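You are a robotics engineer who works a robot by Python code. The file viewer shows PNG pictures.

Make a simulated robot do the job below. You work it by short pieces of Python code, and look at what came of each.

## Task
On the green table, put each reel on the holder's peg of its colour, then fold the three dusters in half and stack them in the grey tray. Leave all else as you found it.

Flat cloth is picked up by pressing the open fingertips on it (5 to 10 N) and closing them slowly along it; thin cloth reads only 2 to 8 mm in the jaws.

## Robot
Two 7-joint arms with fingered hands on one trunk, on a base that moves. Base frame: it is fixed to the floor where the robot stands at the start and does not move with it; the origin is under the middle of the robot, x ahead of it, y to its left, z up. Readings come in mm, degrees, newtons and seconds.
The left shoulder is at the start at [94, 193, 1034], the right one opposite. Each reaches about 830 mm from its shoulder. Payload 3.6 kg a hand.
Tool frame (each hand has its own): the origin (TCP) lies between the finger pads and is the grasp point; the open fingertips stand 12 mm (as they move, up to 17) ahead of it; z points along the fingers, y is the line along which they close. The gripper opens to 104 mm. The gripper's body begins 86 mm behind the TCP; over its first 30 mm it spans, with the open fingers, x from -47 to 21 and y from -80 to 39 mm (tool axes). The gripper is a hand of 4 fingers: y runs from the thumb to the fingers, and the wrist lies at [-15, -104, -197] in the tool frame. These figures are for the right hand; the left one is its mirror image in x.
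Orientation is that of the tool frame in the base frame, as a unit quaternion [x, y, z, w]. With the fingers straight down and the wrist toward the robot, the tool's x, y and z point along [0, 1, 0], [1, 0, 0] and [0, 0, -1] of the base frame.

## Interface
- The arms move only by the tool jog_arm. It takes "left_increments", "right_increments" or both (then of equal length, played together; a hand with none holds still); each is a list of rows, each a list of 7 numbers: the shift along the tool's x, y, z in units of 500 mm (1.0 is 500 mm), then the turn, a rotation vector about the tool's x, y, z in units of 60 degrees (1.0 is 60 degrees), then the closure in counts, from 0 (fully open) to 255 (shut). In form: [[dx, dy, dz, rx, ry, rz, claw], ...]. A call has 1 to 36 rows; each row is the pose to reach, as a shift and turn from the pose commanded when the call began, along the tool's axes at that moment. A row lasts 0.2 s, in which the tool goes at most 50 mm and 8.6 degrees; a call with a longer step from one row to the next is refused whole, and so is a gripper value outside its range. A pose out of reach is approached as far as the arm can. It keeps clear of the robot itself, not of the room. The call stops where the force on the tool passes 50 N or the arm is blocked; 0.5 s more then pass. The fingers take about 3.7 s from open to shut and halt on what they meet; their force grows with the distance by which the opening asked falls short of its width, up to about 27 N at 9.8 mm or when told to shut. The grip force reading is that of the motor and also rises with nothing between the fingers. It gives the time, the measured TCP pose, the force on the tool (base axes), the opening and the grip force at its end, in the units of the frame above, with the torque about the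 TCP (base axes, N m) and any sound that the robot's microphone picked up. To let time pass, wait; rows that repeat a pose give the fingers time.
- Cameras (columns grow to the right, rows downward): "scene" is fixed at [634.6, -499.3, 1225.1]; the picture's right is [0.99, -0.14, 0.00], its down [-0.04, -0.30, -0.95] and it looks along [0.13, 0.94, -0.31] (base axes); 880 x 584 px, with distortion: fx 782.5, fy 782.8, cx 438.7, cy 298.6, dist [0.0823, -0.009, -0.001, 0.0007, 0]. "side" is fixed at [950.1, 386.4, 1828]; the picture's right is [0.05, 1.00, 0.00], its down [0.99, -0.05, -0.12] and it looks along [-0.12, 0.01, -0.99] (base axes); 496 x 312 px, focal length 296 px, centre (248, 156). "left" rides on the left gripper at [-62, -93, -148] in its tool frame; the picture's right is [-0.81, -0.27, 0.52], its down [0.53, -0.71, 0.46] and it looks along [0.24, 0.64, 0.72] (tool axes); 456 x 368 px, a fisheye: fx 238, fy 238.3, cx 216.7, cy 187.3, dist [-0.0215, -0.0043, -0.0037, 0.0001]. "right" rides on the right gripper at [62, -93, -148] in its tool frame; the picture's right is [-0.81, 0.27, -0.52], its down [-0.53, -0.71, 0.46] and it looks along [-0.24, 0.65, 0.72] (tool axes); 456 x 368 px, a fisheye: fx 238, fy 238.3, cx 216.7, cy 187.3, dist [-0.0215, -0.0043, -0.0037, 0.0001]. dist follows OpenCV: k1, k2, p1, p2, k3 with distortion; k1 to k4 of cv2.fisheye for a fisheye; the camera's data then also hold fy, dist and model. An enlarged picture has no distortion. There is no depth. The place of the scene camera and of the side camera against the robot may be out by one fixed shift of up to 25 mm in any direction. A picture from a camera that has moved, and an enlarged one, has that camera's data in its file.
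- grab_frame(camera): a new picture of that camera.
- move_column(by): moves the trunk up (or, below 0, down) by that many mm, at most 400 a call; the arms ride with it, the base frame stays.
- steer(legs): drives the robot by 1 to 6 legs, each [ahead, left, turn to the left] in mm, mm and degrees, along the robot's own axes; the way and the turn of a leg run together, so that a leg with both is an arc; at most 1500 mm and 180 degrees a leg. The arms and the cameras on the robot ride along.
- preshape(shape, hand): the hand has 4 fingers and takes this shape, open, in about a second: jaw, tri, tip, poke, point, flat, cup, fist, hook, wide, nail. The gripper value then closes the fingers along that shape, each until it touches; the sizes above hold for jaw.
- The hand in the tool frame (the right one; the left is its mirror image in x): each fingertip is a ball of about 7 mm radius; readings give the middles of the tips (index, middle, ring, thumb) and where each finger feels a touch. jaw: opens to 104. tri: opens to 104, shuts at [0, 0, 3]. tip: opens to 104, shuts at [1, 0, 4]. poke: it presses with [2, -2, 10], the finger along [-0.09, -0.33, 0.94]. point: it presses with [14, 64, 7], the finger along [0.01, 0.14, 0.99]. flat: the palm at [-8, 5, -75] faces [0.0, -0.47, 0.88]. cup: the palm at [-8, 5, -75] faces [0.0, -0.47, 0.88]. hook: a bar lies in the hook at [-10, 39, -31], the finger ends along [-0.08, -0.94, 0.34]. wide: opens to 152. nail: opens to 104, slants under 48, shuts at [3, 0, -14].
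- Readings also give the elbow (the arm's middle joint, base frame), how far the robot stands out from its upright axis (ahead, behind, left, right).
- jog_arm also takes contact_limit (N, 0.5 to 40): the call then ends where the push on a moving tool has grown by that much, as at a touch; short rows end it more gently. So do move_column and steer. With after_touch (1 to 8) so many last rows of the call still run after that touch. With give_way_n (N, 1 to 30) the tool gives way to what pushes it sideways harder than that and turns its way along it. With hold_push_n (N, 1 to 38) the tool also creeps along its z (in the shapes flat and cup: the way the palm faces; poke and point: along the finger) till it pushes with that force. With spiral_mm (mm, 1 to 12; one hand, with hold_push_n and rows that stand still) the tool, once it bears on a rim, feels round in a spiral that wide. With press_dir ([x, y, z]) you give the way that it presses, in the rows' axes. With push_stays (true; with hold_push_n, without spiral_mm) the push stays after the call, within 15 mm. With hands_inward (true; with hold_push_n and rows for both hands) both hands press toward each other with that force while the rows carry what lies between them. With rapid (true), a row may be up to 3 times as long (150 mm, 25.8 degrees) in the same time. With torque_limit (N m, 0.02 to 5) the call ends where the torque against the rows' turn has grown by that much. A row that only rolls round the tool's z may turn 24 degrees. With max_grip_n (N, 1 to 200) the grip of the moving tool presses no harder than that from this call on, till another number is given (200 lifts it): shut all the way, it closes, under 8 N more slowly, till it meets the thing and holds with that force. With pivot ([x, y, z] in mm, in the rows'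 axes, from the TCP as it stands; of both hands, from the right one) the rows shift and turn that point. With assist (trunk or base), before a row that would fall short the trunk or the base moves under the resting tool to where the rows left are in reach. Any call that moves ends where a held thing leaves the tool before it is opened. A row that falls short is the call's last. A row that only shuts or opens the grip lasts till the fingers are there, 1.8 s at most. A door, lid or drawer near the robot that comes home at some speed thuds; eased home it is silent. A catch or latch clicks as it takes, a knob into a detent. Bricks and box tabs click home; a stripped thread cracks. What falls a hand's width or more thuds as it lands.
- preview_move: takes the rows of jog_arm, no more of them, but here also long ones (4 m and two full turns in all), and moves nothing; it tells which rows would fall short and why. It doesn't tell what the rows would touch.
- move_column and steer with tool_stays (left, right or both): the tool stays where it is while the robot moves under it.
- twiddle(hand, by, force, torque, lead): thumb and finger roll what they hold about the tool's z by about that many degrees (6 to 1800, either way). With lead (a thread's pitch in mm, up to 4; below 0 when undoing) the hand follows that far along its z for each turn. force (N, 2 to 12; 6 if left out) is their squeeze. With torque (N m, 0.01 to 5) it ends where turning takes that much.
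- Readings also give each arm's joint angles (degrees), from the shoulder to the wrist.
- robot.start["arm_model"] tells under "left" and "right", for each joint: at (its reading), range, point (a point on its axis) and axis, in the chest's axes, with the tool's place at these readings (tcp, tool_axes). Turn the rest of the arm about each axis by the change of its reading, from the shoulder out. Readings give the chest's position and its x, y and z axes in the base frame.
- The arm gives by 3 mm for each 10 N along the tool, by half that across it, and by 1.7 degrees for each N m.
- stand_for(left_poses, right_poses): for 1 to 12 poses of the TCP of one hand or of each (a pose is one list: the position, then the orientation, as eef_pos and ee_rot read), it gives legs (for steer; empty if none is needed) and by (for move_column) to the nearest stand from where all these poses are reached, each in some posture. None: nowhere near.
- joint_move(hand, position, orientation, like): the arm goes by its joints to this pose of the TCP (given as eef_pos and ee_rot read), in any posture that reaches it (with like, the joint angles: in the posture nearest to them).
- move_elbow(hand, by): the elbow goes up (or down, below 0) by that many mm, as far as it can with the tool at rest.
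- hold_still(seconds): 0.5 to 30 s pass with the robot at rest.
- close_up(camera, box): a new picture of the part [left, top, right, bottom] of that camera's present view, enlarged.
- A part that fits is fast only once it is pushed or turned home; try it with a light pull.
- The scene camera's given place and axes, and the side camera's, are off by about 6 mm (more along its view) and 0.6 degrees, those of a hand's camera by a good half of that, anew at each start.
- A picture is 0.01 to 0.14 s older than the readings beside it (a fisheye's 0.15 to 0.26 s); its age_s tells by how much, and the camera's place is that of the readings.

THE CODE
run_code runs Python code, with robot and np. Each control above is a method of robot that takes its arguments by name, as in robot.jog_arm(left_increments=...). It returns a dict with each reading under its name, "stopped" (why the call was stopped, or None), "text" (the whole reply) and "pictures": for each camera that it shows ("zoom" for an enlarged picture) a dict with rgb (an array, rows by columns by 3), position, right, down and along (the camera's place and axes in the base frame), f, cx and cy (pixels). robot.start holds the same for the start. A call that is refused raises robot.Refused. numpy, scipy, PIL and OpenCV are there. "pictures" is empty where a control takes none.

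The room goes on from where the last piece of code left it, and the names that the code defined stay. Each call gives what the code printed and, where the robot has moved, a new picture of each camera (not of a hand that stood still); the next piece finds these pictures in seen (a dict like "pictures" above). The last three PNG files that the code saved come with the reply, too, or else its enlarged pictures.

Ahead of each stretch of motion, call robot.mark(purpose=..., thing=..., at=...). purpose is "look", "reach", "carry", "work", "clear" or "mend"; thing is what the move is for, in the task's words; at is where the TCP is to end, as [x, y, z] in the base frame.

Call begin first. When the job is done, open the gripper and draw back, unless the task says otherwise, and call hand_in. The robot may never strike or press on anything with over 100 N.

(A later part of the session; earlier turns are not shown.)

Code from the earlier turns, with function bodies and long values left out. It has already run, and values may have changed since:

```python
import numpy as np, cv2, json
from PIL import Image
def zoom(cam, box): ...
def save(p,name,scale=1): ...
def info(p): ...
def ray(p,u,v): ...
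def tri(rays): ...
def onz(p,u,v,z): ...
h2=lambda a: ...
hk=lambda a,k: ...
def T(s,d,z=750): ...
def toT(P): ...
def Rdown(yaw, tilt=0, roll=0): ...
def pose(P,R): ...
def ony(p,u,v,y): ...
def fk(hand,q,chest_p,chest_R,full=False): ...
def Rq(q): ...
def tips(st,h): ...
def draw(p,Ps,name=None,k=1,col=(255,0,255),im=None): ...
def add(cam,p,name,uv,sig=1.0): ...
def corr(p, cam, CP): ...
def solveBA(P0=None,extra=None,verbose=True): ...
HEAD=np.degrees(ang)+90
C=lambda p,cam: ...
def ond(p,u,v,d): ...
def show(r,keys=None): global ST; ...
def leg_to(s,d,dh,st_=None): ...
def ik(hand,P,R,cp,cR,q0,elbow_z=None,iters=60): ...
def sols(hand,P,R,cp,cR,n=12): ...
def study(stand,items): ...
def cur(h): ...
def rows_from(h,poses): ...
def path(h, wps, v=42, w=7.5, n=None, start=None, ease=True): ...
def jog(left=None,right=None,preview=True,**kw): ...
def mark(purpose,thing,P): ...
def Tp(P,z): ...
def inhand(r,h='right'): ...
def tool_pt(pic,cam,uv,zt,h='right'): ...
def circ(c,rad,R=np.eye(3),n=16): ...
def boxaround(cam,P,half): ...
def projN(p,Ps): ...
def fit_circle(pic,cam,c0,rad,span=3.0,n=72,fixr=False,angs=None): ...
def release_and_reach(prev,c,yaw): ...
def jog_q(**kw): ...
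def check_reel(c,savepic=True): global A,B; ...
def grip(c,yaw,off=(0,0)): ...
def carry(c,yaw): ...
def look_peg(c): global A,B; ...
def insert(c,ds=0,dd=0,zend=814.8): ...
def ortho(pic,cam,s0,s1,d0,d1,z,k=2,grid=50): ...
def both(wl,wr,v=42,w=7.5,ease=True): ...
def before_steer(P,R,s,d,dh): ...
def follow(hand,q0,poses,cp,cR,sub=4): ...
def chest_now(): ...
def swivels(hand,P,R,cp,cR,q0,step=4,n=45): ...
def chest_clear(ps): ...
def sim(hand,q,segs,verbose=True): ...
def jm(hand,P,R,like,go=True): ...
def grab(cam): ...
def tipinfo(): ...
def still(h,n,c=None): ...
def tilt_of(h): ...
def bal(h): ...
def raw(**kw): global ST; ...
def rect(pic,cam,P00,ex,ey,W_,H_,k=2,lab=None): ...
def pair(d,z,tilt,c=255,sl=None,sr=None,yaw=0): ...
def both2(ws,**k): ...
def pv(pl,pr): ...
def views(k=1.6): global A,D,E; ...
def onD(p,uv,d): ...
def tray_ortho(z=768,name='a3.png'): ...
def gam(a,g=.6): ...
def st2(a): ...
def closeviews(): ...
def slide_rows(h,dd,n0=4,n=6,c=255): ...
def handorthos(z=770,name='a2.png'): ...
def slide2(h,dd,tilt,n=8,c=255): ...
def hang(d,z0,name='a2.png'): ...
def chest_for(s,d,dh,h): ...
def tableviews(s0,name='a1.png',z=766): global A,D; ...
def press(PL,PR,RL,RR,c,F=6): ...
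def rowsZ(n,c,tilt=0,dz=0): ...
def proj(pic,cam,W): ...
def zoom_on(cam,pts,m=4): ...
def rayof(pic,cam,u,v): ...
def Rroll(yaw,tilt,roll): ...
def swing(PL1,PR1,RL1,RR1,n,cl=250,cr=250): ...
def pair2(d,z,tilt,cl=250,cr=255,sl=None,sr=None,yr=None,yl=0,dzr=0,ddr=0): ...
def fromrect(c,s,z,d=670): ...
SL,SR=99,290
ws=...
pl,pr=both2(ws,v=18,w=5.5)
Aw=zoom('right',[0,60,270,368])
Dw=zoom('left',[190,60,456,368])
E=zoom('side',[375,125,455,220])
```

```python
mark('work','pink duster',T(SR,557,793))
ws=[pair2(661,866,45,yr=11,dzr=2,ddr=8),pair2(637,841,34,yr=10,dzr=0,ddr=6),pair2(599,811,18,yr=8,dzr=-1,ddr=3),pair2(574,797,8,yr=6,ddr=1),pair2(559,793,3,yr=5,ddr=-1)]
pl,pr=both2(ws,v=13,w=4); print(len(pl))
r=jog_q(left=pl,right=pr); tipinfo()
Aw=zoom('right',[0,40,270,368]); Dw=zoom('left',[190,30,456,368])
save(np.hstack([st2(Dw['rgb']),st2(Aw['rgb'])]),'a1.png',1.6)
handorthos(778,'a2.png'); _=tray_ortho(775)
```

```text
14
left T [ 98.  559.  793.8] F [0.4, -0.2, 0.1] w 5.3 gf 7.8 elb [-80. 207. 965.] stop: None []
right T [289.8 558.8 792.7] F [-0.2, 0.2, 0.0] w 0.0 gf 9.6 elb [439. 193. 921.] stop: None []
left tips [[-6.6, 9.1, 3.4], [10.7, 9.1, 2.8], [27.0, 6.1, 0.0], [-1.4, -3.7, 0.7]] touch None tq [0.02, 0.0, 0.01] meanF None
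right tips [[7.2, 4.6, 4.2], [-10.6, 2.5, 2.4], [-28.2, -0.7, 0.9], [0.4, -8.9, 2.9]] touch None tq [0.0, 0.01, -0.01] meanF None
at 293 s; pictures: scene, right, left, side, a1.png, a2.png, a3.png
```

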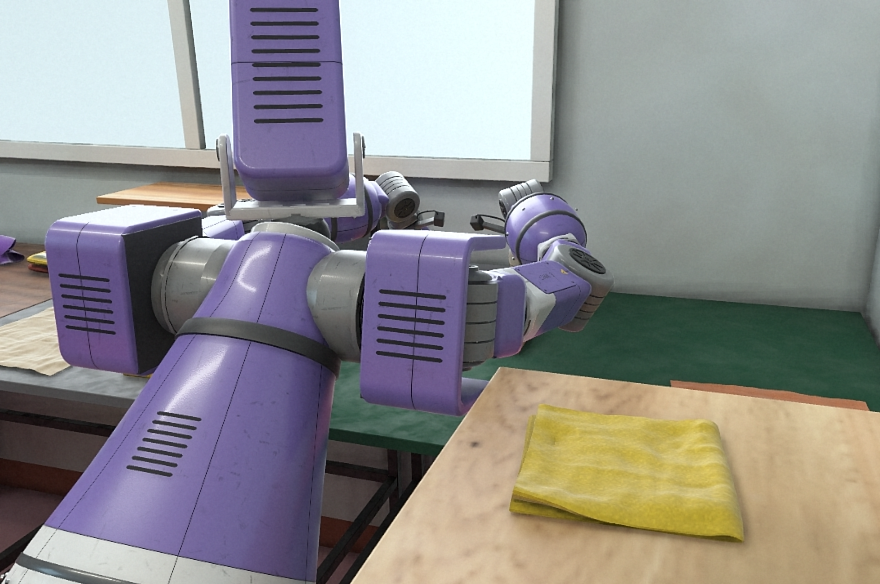

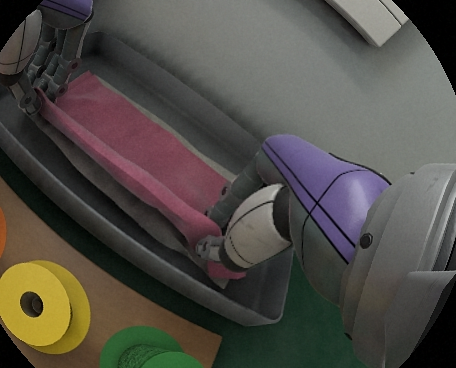

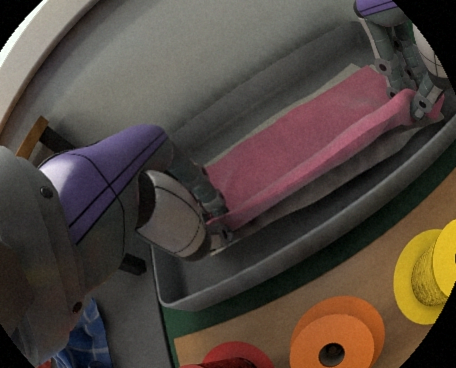

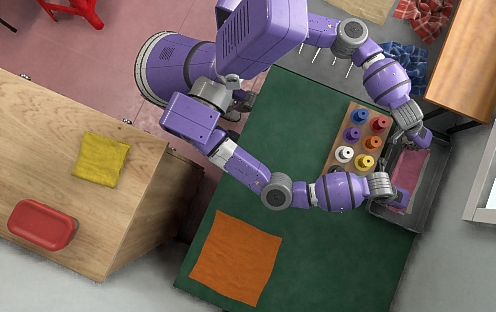

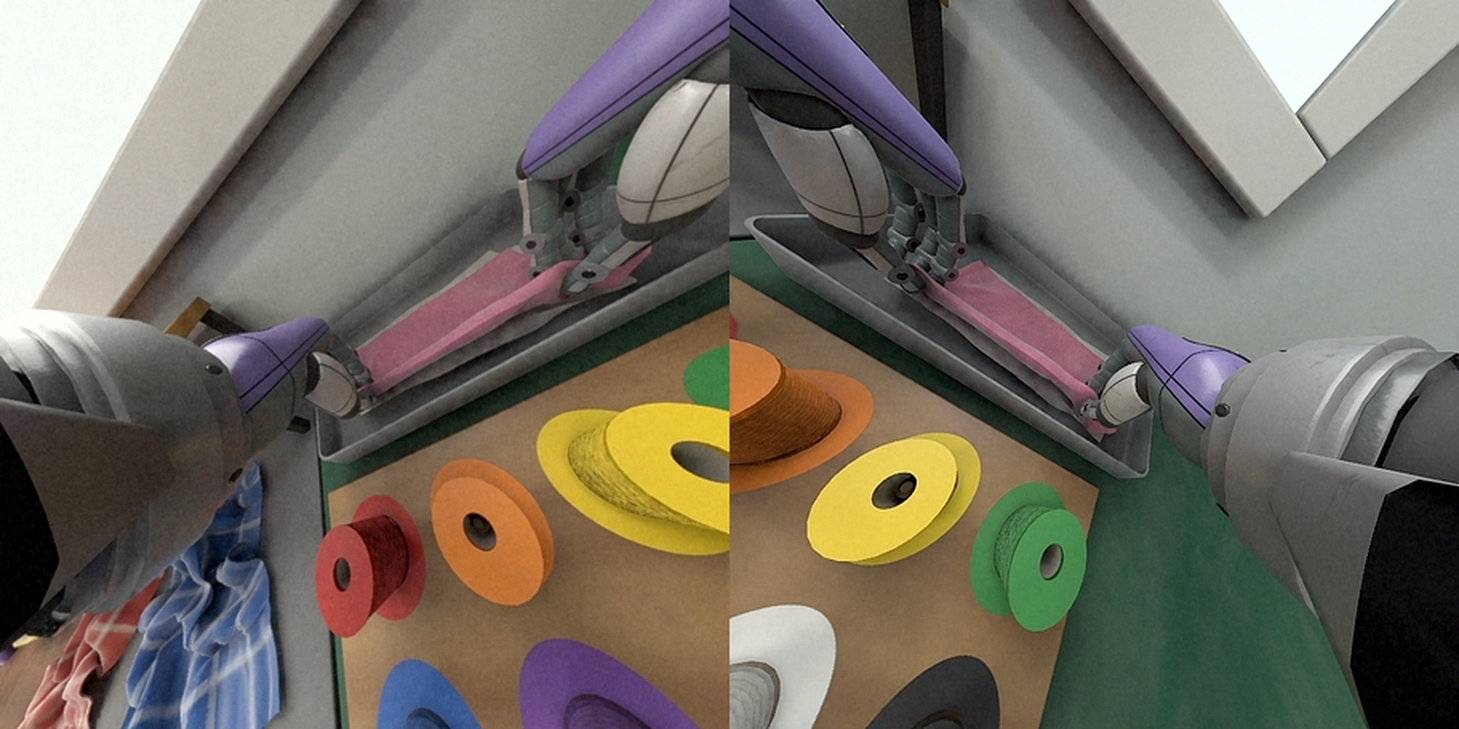

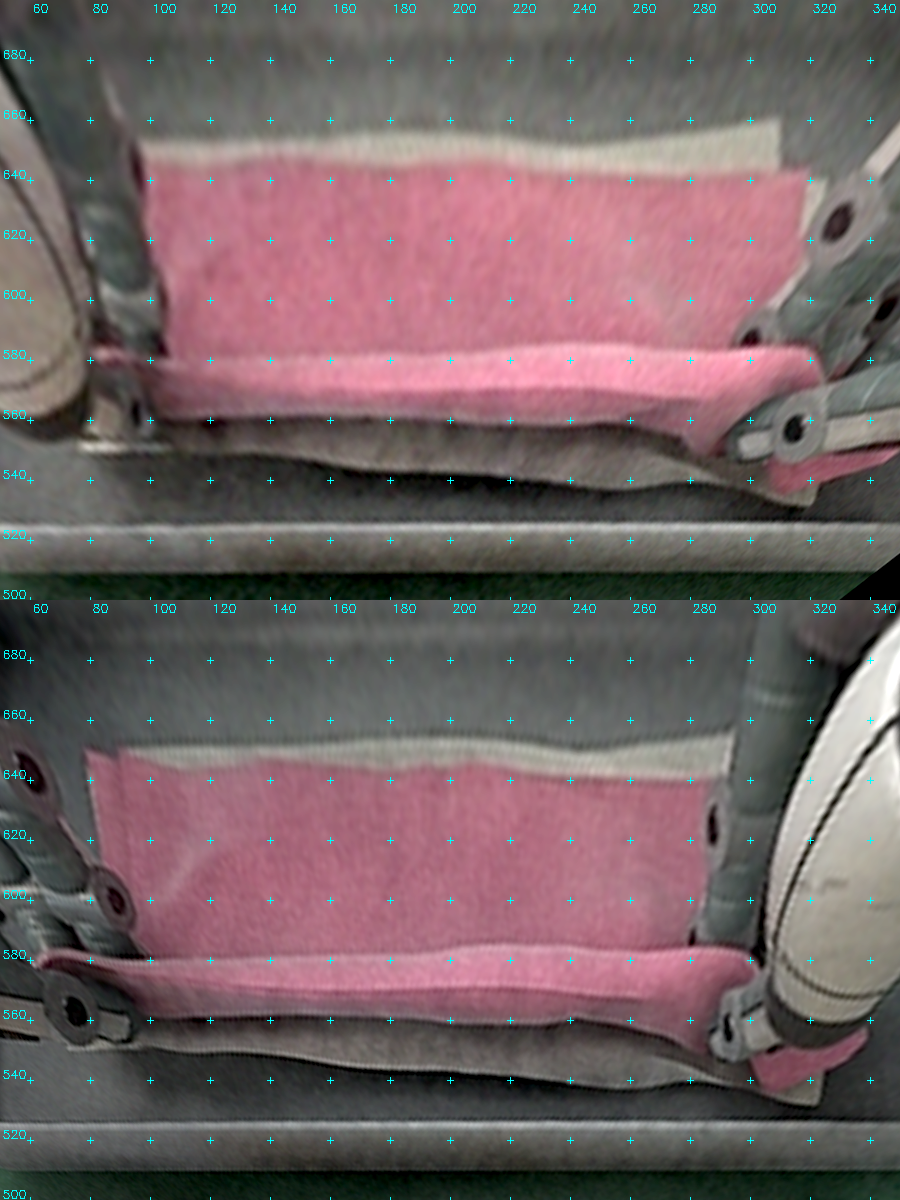

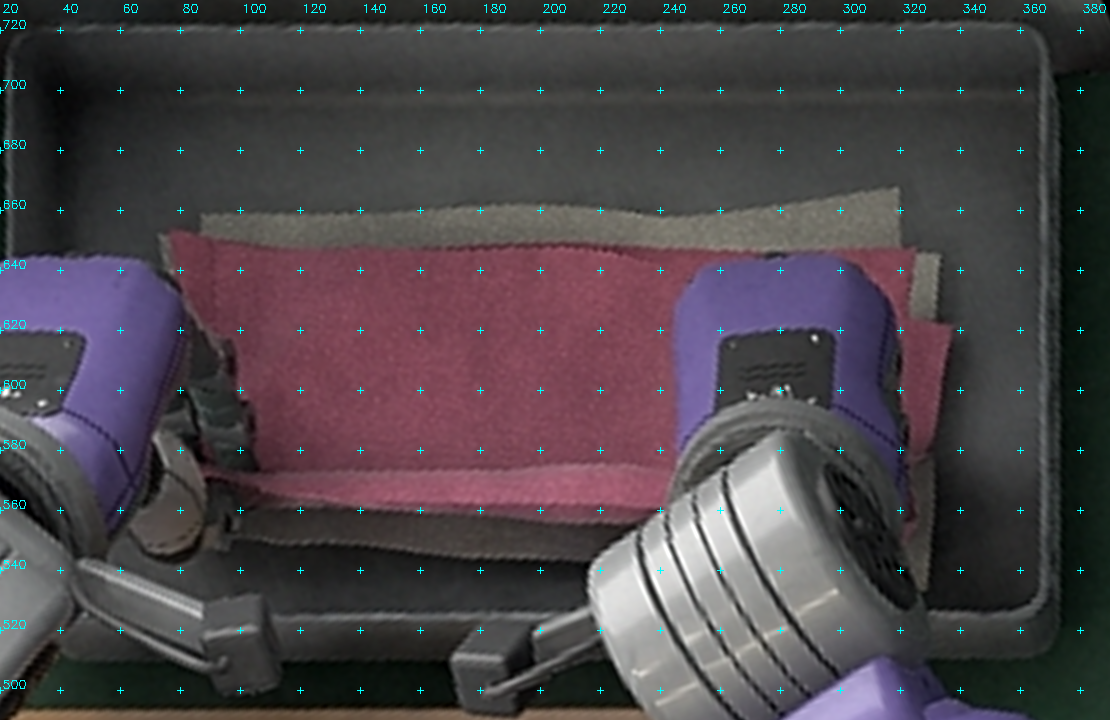

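```python
pts=[T(s,d,775) for s in (270,360) for d in (530,670)]
ZS=zoom_on('side',pts,2)
Image.fromarray(st2(ortho(ZS,'side',260,370,520,680,778,k=6,grid=10))).save('a1.png')
ZR=zoom('right',[165,165,275,300]); ZL=zoom('left',[340,45,450,150])
save(np.hstack([st2(ZL['rgb']),st2(ZR['rgb'])]),'a2.png',1.6)
```

```text
at 293 s; pictures: a1.png, a2.png
```

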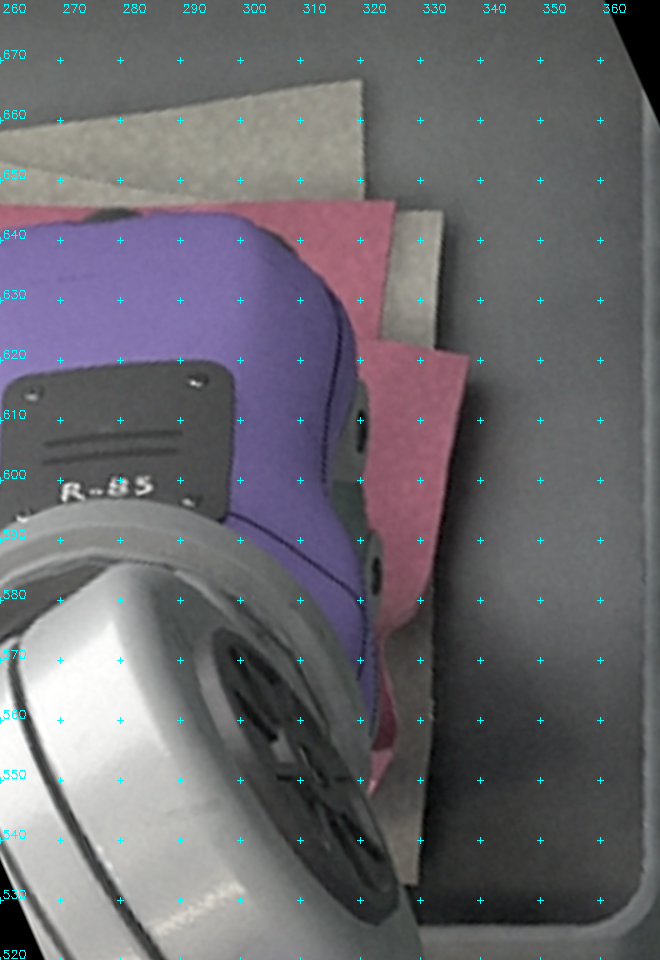

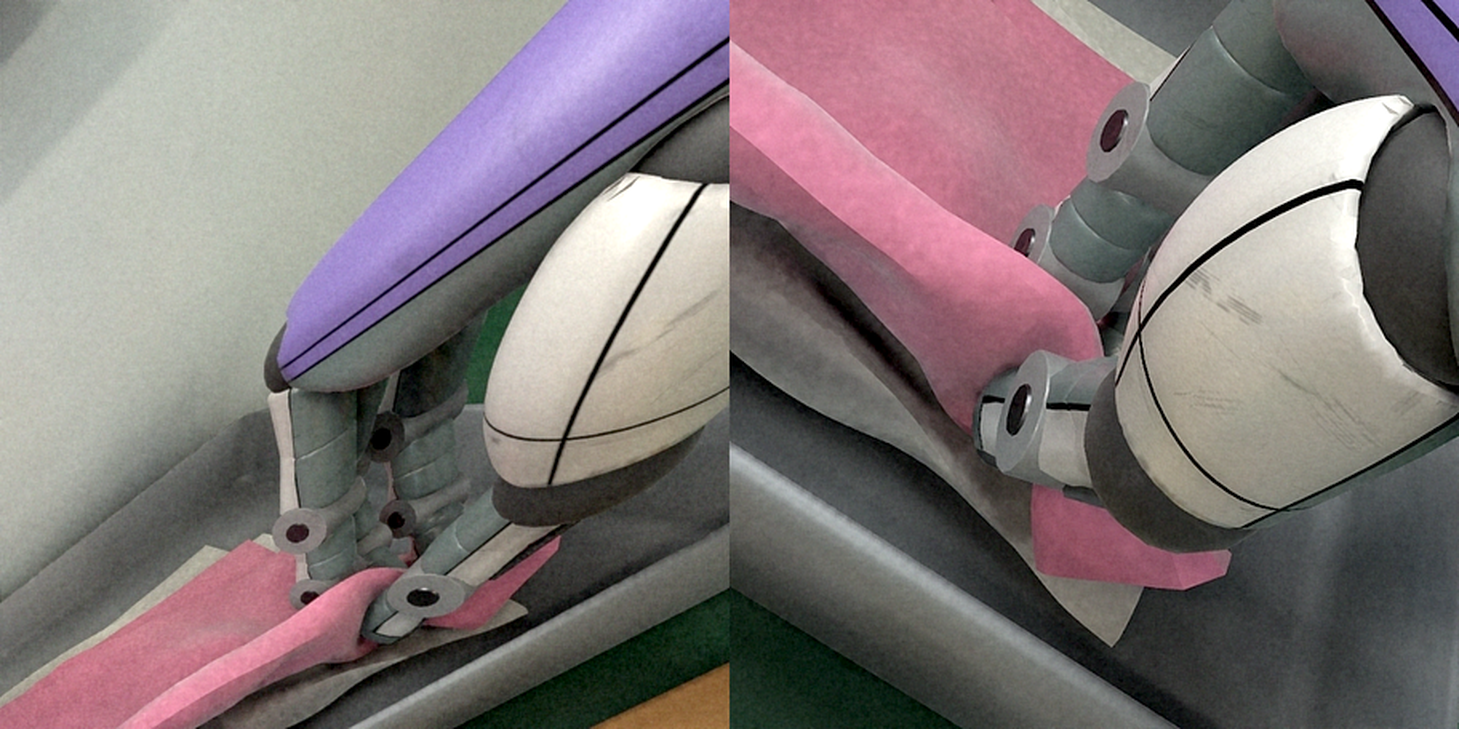

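```python
mark('work','pink duster',T(290,560,794))
pr=path('right',[(T(290.5,560,794),Rdown(HEAD+28,5),255)],v=10,w=6); print(len(pr))
r=jog_q(right=pr); tipinfo()
ZS=zoom_on('side',[T(s,d,775) for s in (270,360) for d in (530,670)],2)
Image.fromarray(st2(ortho(ZS,'side',260,370,520,680,778,k=5,grid=10))).save('a1.png')
handorthos(778,'a2.png')
```

```text
6
right T [290.1 559.7 794.1] F [-1.2, 0.5, 0.0] w 0.0 gf 8.7 elb [447. 191. 920.] stop: None []
left tips [[-6.6, 9.1, 3.4], [10.7, 9.1, 2.8], [27.0, 6.1, 0.0], [-1.4, -3.7, 0.7]] touch None tq [0.03, -0.03, 0.0] meanF None
right tips [[7.2, 4.6, 4.2], [-10.6, 2.5, 2.4], [-28.2, -0.7, 0.9], [0.4, -8.9, 2.9]] touch None tq [0.02, -0.02, -0.03] meanF None
at 294 s; pictures: scene, right, side, a1.png, a2.png
```

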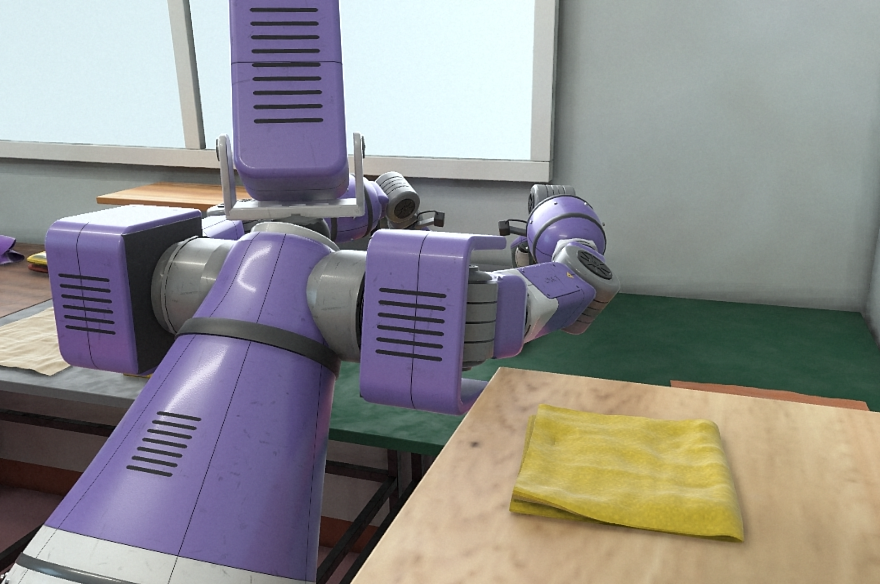

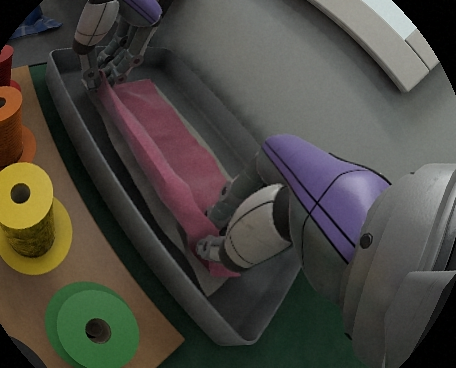

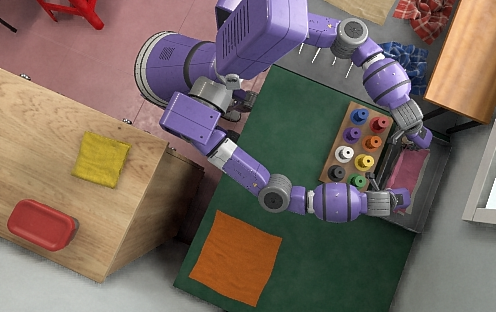

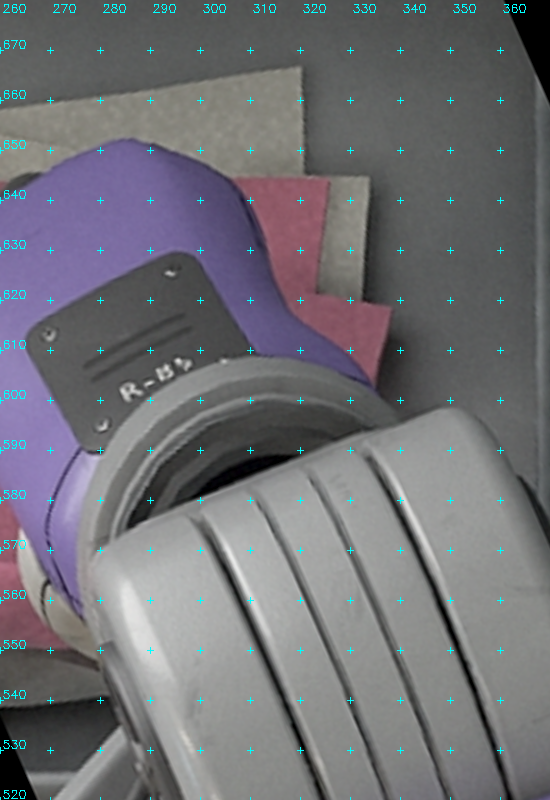

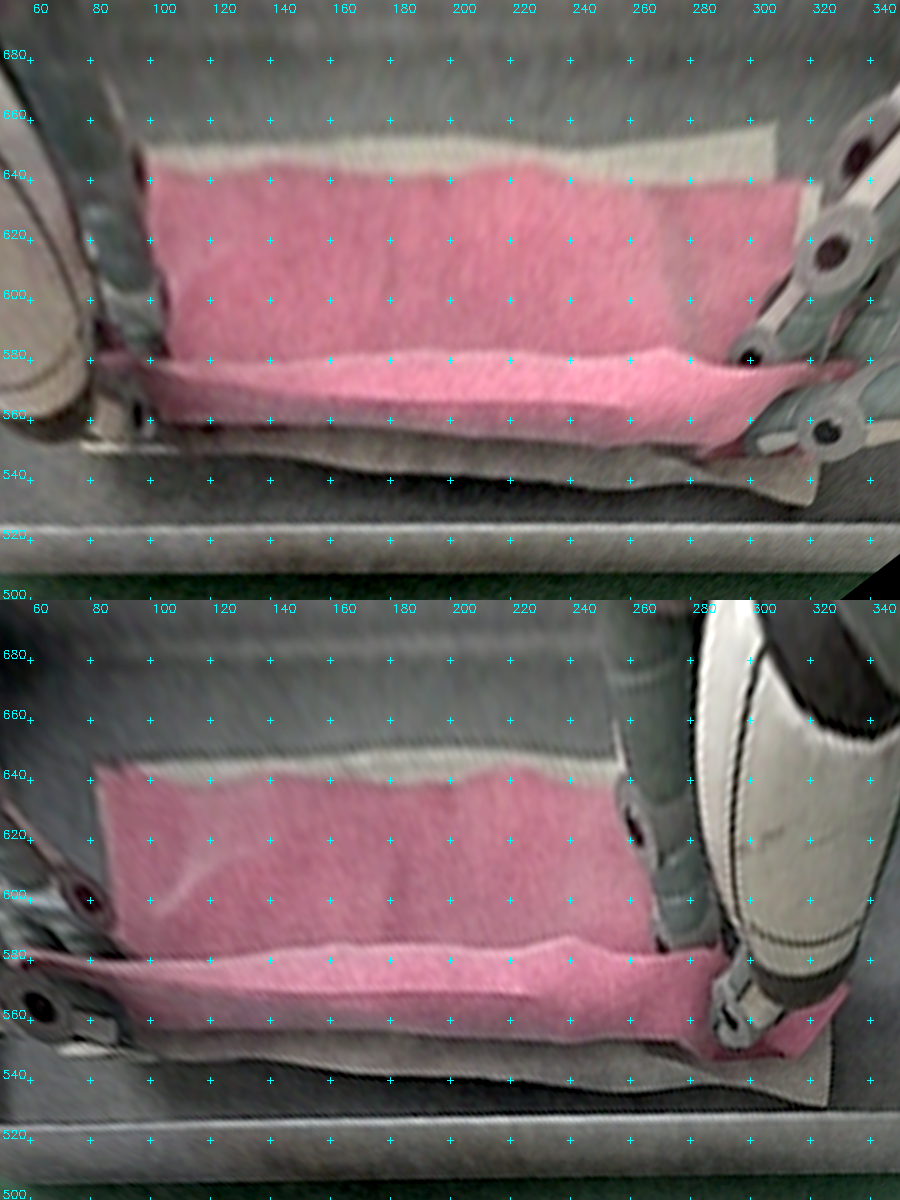

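```python
mark('mend','pink duster',T(SR,576,794))
def pp(dl,zl,dr,zr,tilt,yr,cl=250,cr=255,sl=99,sr=289): return (T(sl,dl,zl),Rdown(HEAD,tilt),cl),(T(sr,dr,zr),Rdown(HEAD+yr,tilt),cr)
ws=[pp(577,820,580,825,11,22),pp(605,848,611,858,20,17),pp(631,862,640,875,27,14),pp(624,846,633,857,24,14),pp(598,820,610,826,15,14),pp(574,800,589,802,7,14),pp(561,794,576,794,3,14)]
pl,pr=both2(ws,v=14,w=4.5); print(len(pl))
r=jog_q(left=pl,right=pr); tipinfo()
ZS=zoom_on('side',[T(s,d,775) for s in (270,360) for d in (530,670)],2)
Image.fromarray(st2(ortho(ZS,'side',260,370,520,680,778,k=5,grid=10))).save('a1.png')
handorthos(778,'a2.png'); _=tray_ortho(775)
```

```text
18
left T [ 98.4 561.4 794.3] F [0.7, -0.1, 0.0] w 5.3 gf 7.2 elb [-78. 207. 966.] stop: None []
right T [289.6 576.  794.3] F [-0.7, 0.1, -0.1] w 0.0 gf 9.1 elb [419. 198. 933.] stop: None []
left tips [[-6.6, 9.1, 3.4], [10.7, 9.1, 2.8], [27.0, 6.1, 0.0], [-1.4, -3.7, 0.7]] touch None tq [0.0, 0.03, 0.0] meanF None
right tips [[7.2, 4.6, 4.2], [-10.6, 2.5, 2.4], [-28.2, -0.7, 0.9], [0.4, -8.9, 2.9]] touch None tq [0.01, -0.03, -0.03] meanF None
at 298 s; pictures: scene, right, side, a1.png, a2.png, a3.png
```

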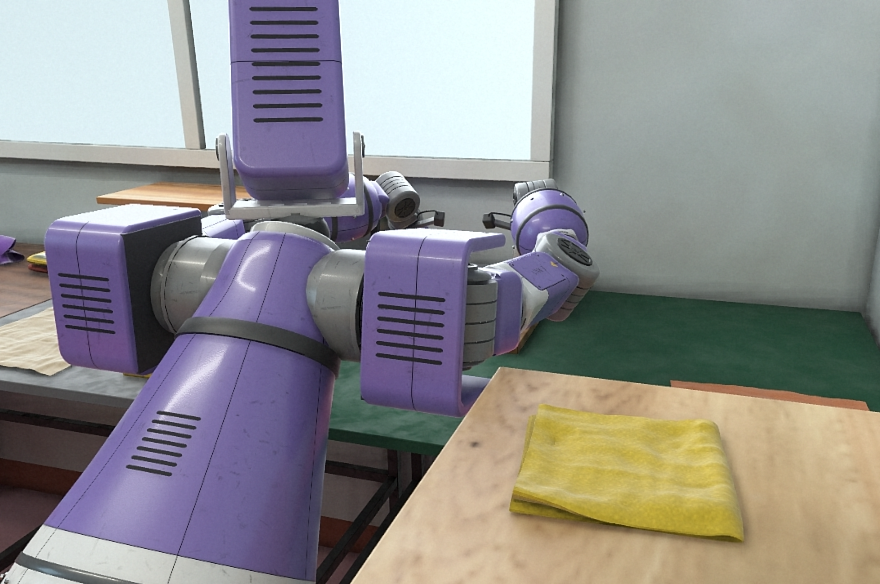

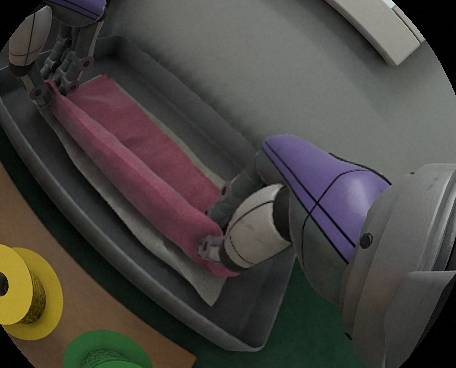

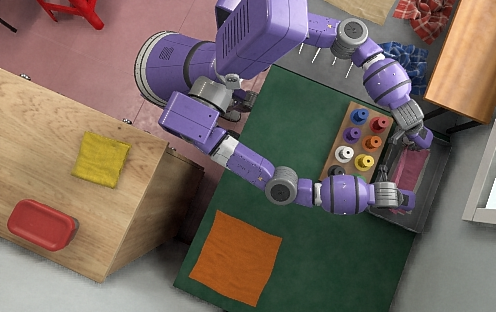

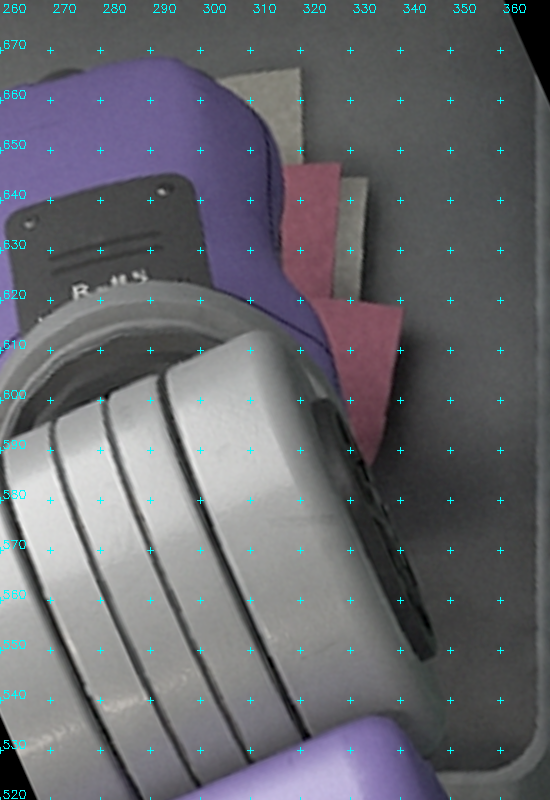

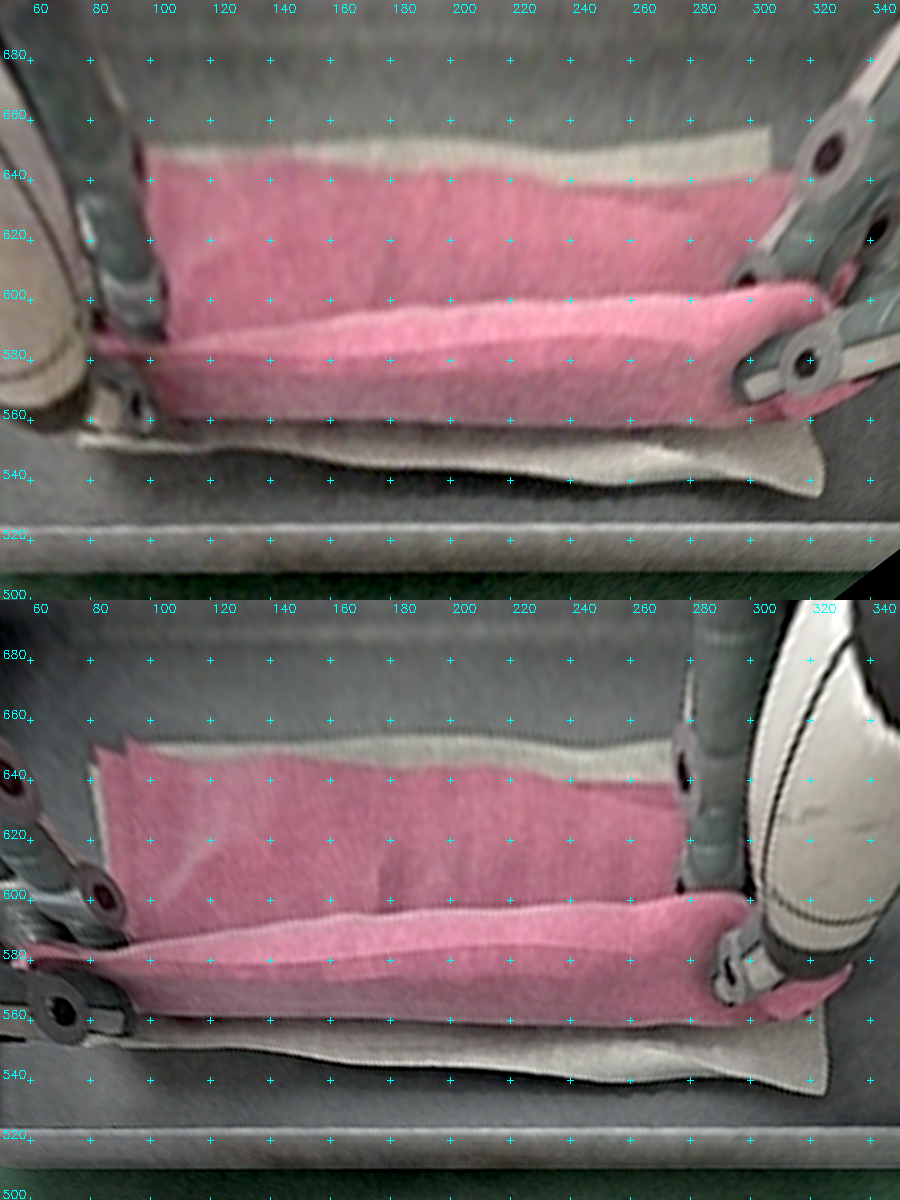

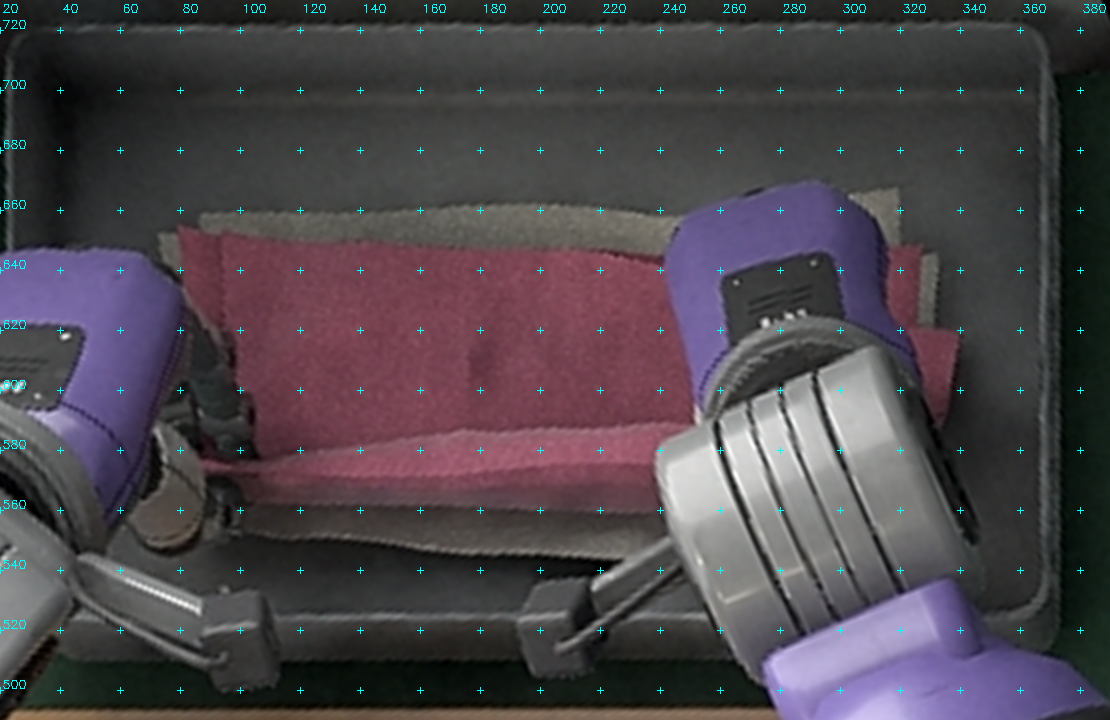

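```python
mark('work','pink duster',T(SR,562,793))
pl,pr=both2([pp(560,793,562,793,3,8)],v=6,w=3); r=jog_q(left=pl,right=pr)
mark('clear','pink duster',T(SR,520,895))
hold=[pp(561,794,563,794,3,8,c,c) for c in (235,220,205,198)]
pl=[w[0] for w in hold]; pr=[w[1] for w in hold]
ws=[pp(559,810,561,810,3,8,196,196),pp(550,842,551,842,4,7,194,194),pp(520,893,520,893,8,5,185,185)]
pl+=path('left',[w[0] for w in ws],start=pl[-1],n=9); pr+=path('right',[w[1] for w in ws],start=pr[-1],n=9)
r=jog_q(left=pl,right=pr); tipinfo()
```

```text
left T [ 99.2 559.3 792.9] F [0.1, -0.1, 0.0] w 5.3 gf 7.3 elb [-79. 206. 964.] stop: None []
right T [289.3 561.7 793. ] F [-0.1, -0.1, 0.1] w 0.0 gf 9.6 elb [441. 192. 924.] stop: None []
left T [ 99.8 519.7 893.6] F [0.2, -0.1, -0.3] w 26.0 gf 0.1 elb [-118.  194. 1008.] stop: None []
right T [288.9 520.2 893.1] F [0.1, -0.1, 0.1] w 27.9 gf 0.0 elb [475. 185. 950.] stop: None []
left tips [[-6.6, 20.9, 3.7], [10.9, 20.5, 4.0], [27.1, 20.9, 0.4], [-0.3, -21.8, 3.7]] touch None tq [0.03, 0.01, 0.02] meanF None
right tips [[6.2, 21.6, 3.7], [-10.8, 21.5, 3.6], [-28.3, 21.7, 0.0], [0.4, -22.3, 2.7]] touch None tq [-0.01, 0.02, 0.0] meanF None
at 303 s; pictures: scene, right, left, side
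```

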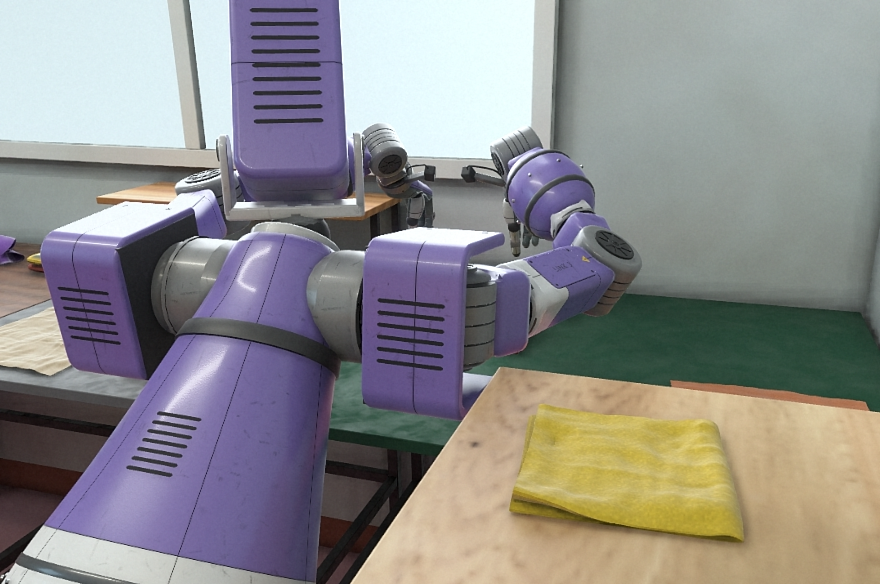

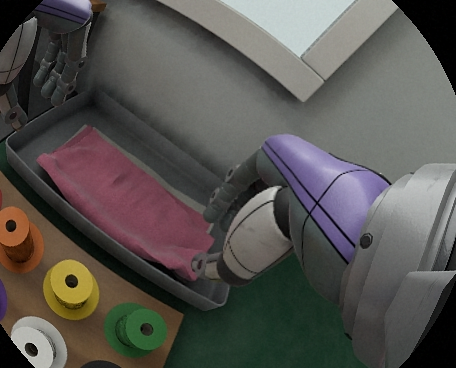

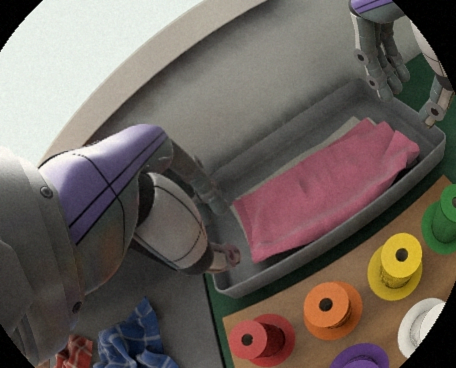

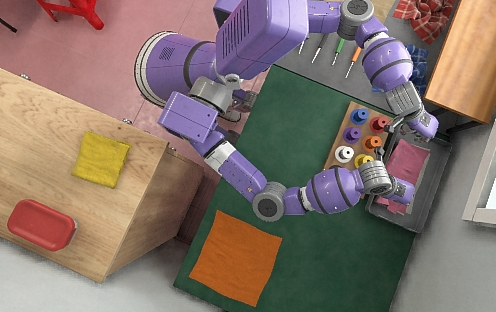

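```python
Aw=zoom('right',[20,80,270,320]); Dw=zoom('left',[190,70,440,310])
save(np.hstack([st2(Dw['rgb']),st2(Aw['rgb'])]),'a1.png',1.6)
handorthos(778,'a2.png'); _=tray_ortho(775)
```

```text
at 303 s; pictures: a1.png, a2.png, a3.png
```

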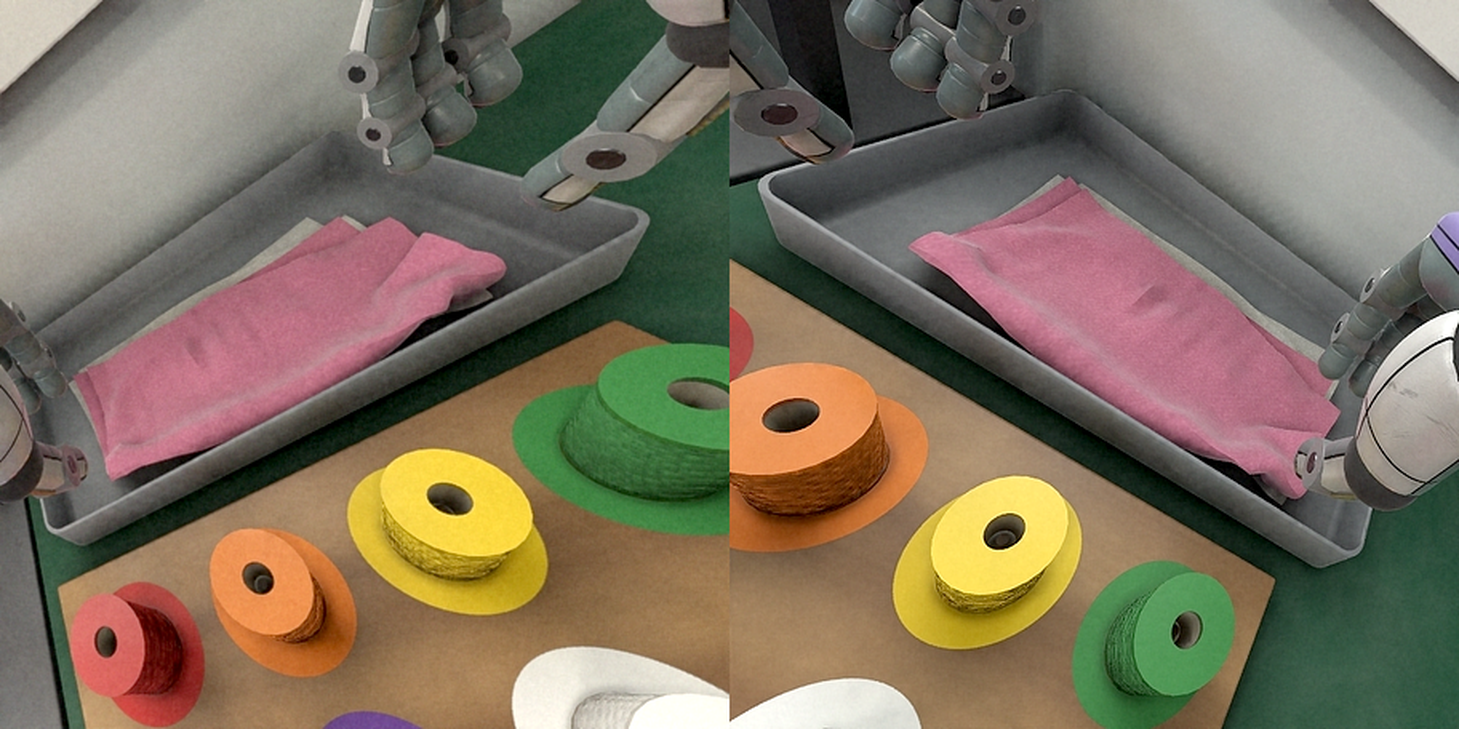

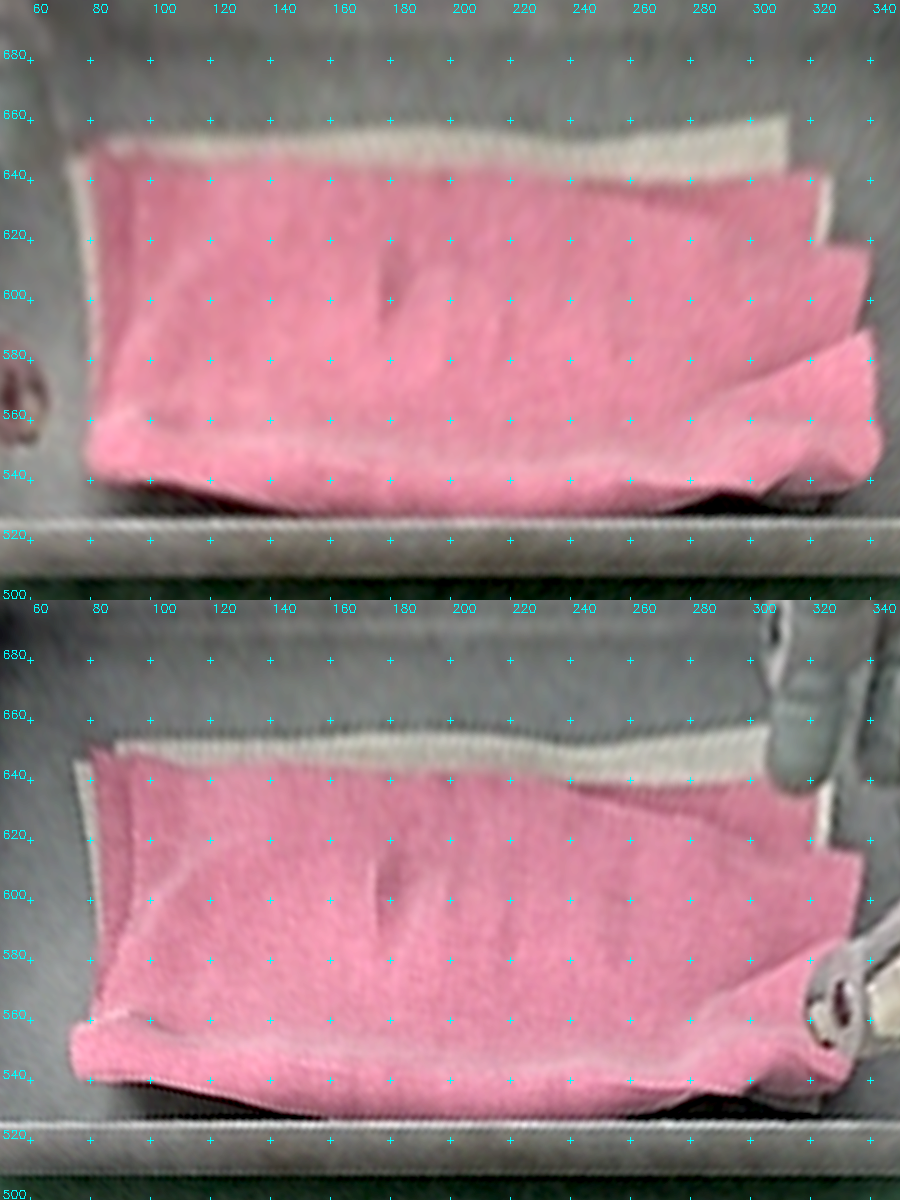

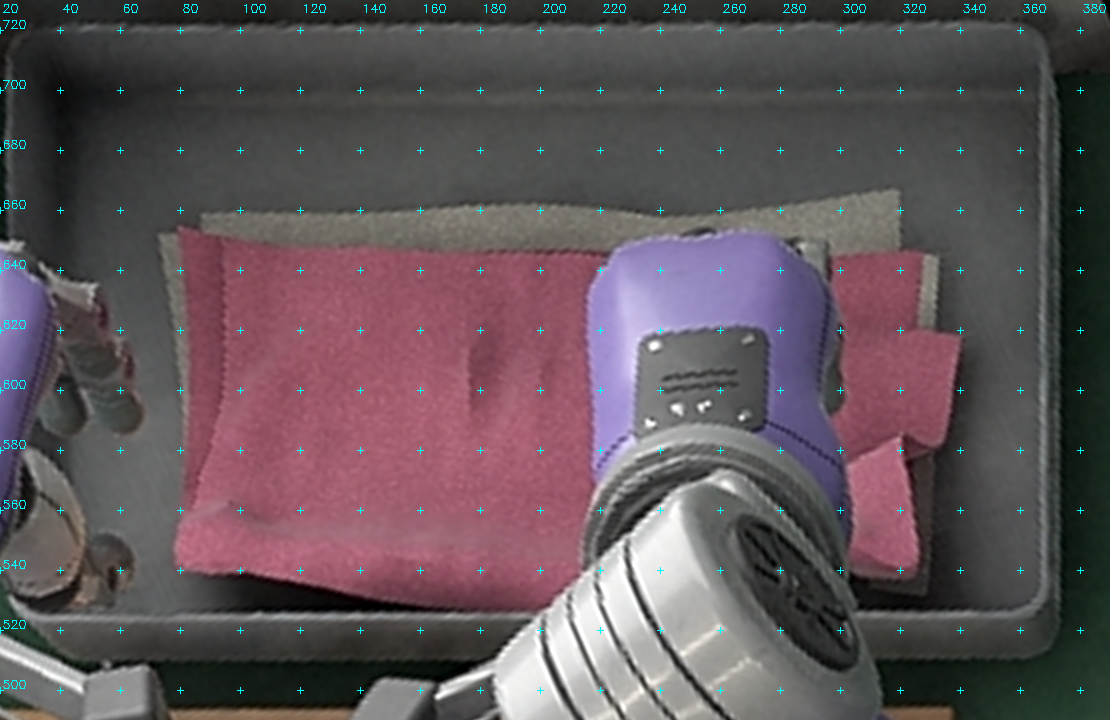

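```python
YQ=28; RQ=Rdown(HEAD+YQ,0); PQ=T(311,575,779)
pr=path('right',[(T(300,555,850),Rdown(HEAD+20,3),180),(Tp(PQ,812),RQ,179),(Tp(PQ,790),RQ,179)],v=22,w=6)
ext=pr+[(Tp(PQ,776),RQ,179),(Tp(PQ,776)+RQ[:,1]*11,RQ,125)]
print(len(pr)); print(robot.preview_move(right_increments=rows_from('right',ext))['text'].split('\nleft fingertips')[0])
ZL=zoom('left',[360,105,435,180]); ZR=zoom('right',[160,215,235,295])
save(np.hstack([st2(ZL['rgb']),st2(ZR['rgb'])]),'a1.png',1.6)
```

```text
8
right hand would fall short: row 10 (row 10: the arm is stretched; short by 6.0 mm and 0.0 degrees; the last pose is in reach with the trunk moved by -50.0 mm; with assist the robot looks for a place from which the rows are in reach)
right fingertips at the last pose, as now bent (base frame): [[1009.0, 921.0, 772.0], [1026.0, 921.0, 772.0], [1043.0, 922.0, 776.0], [1016.0, 878.0, 773.0]]
at 303 s; pictures: scene, side, a1.png
```

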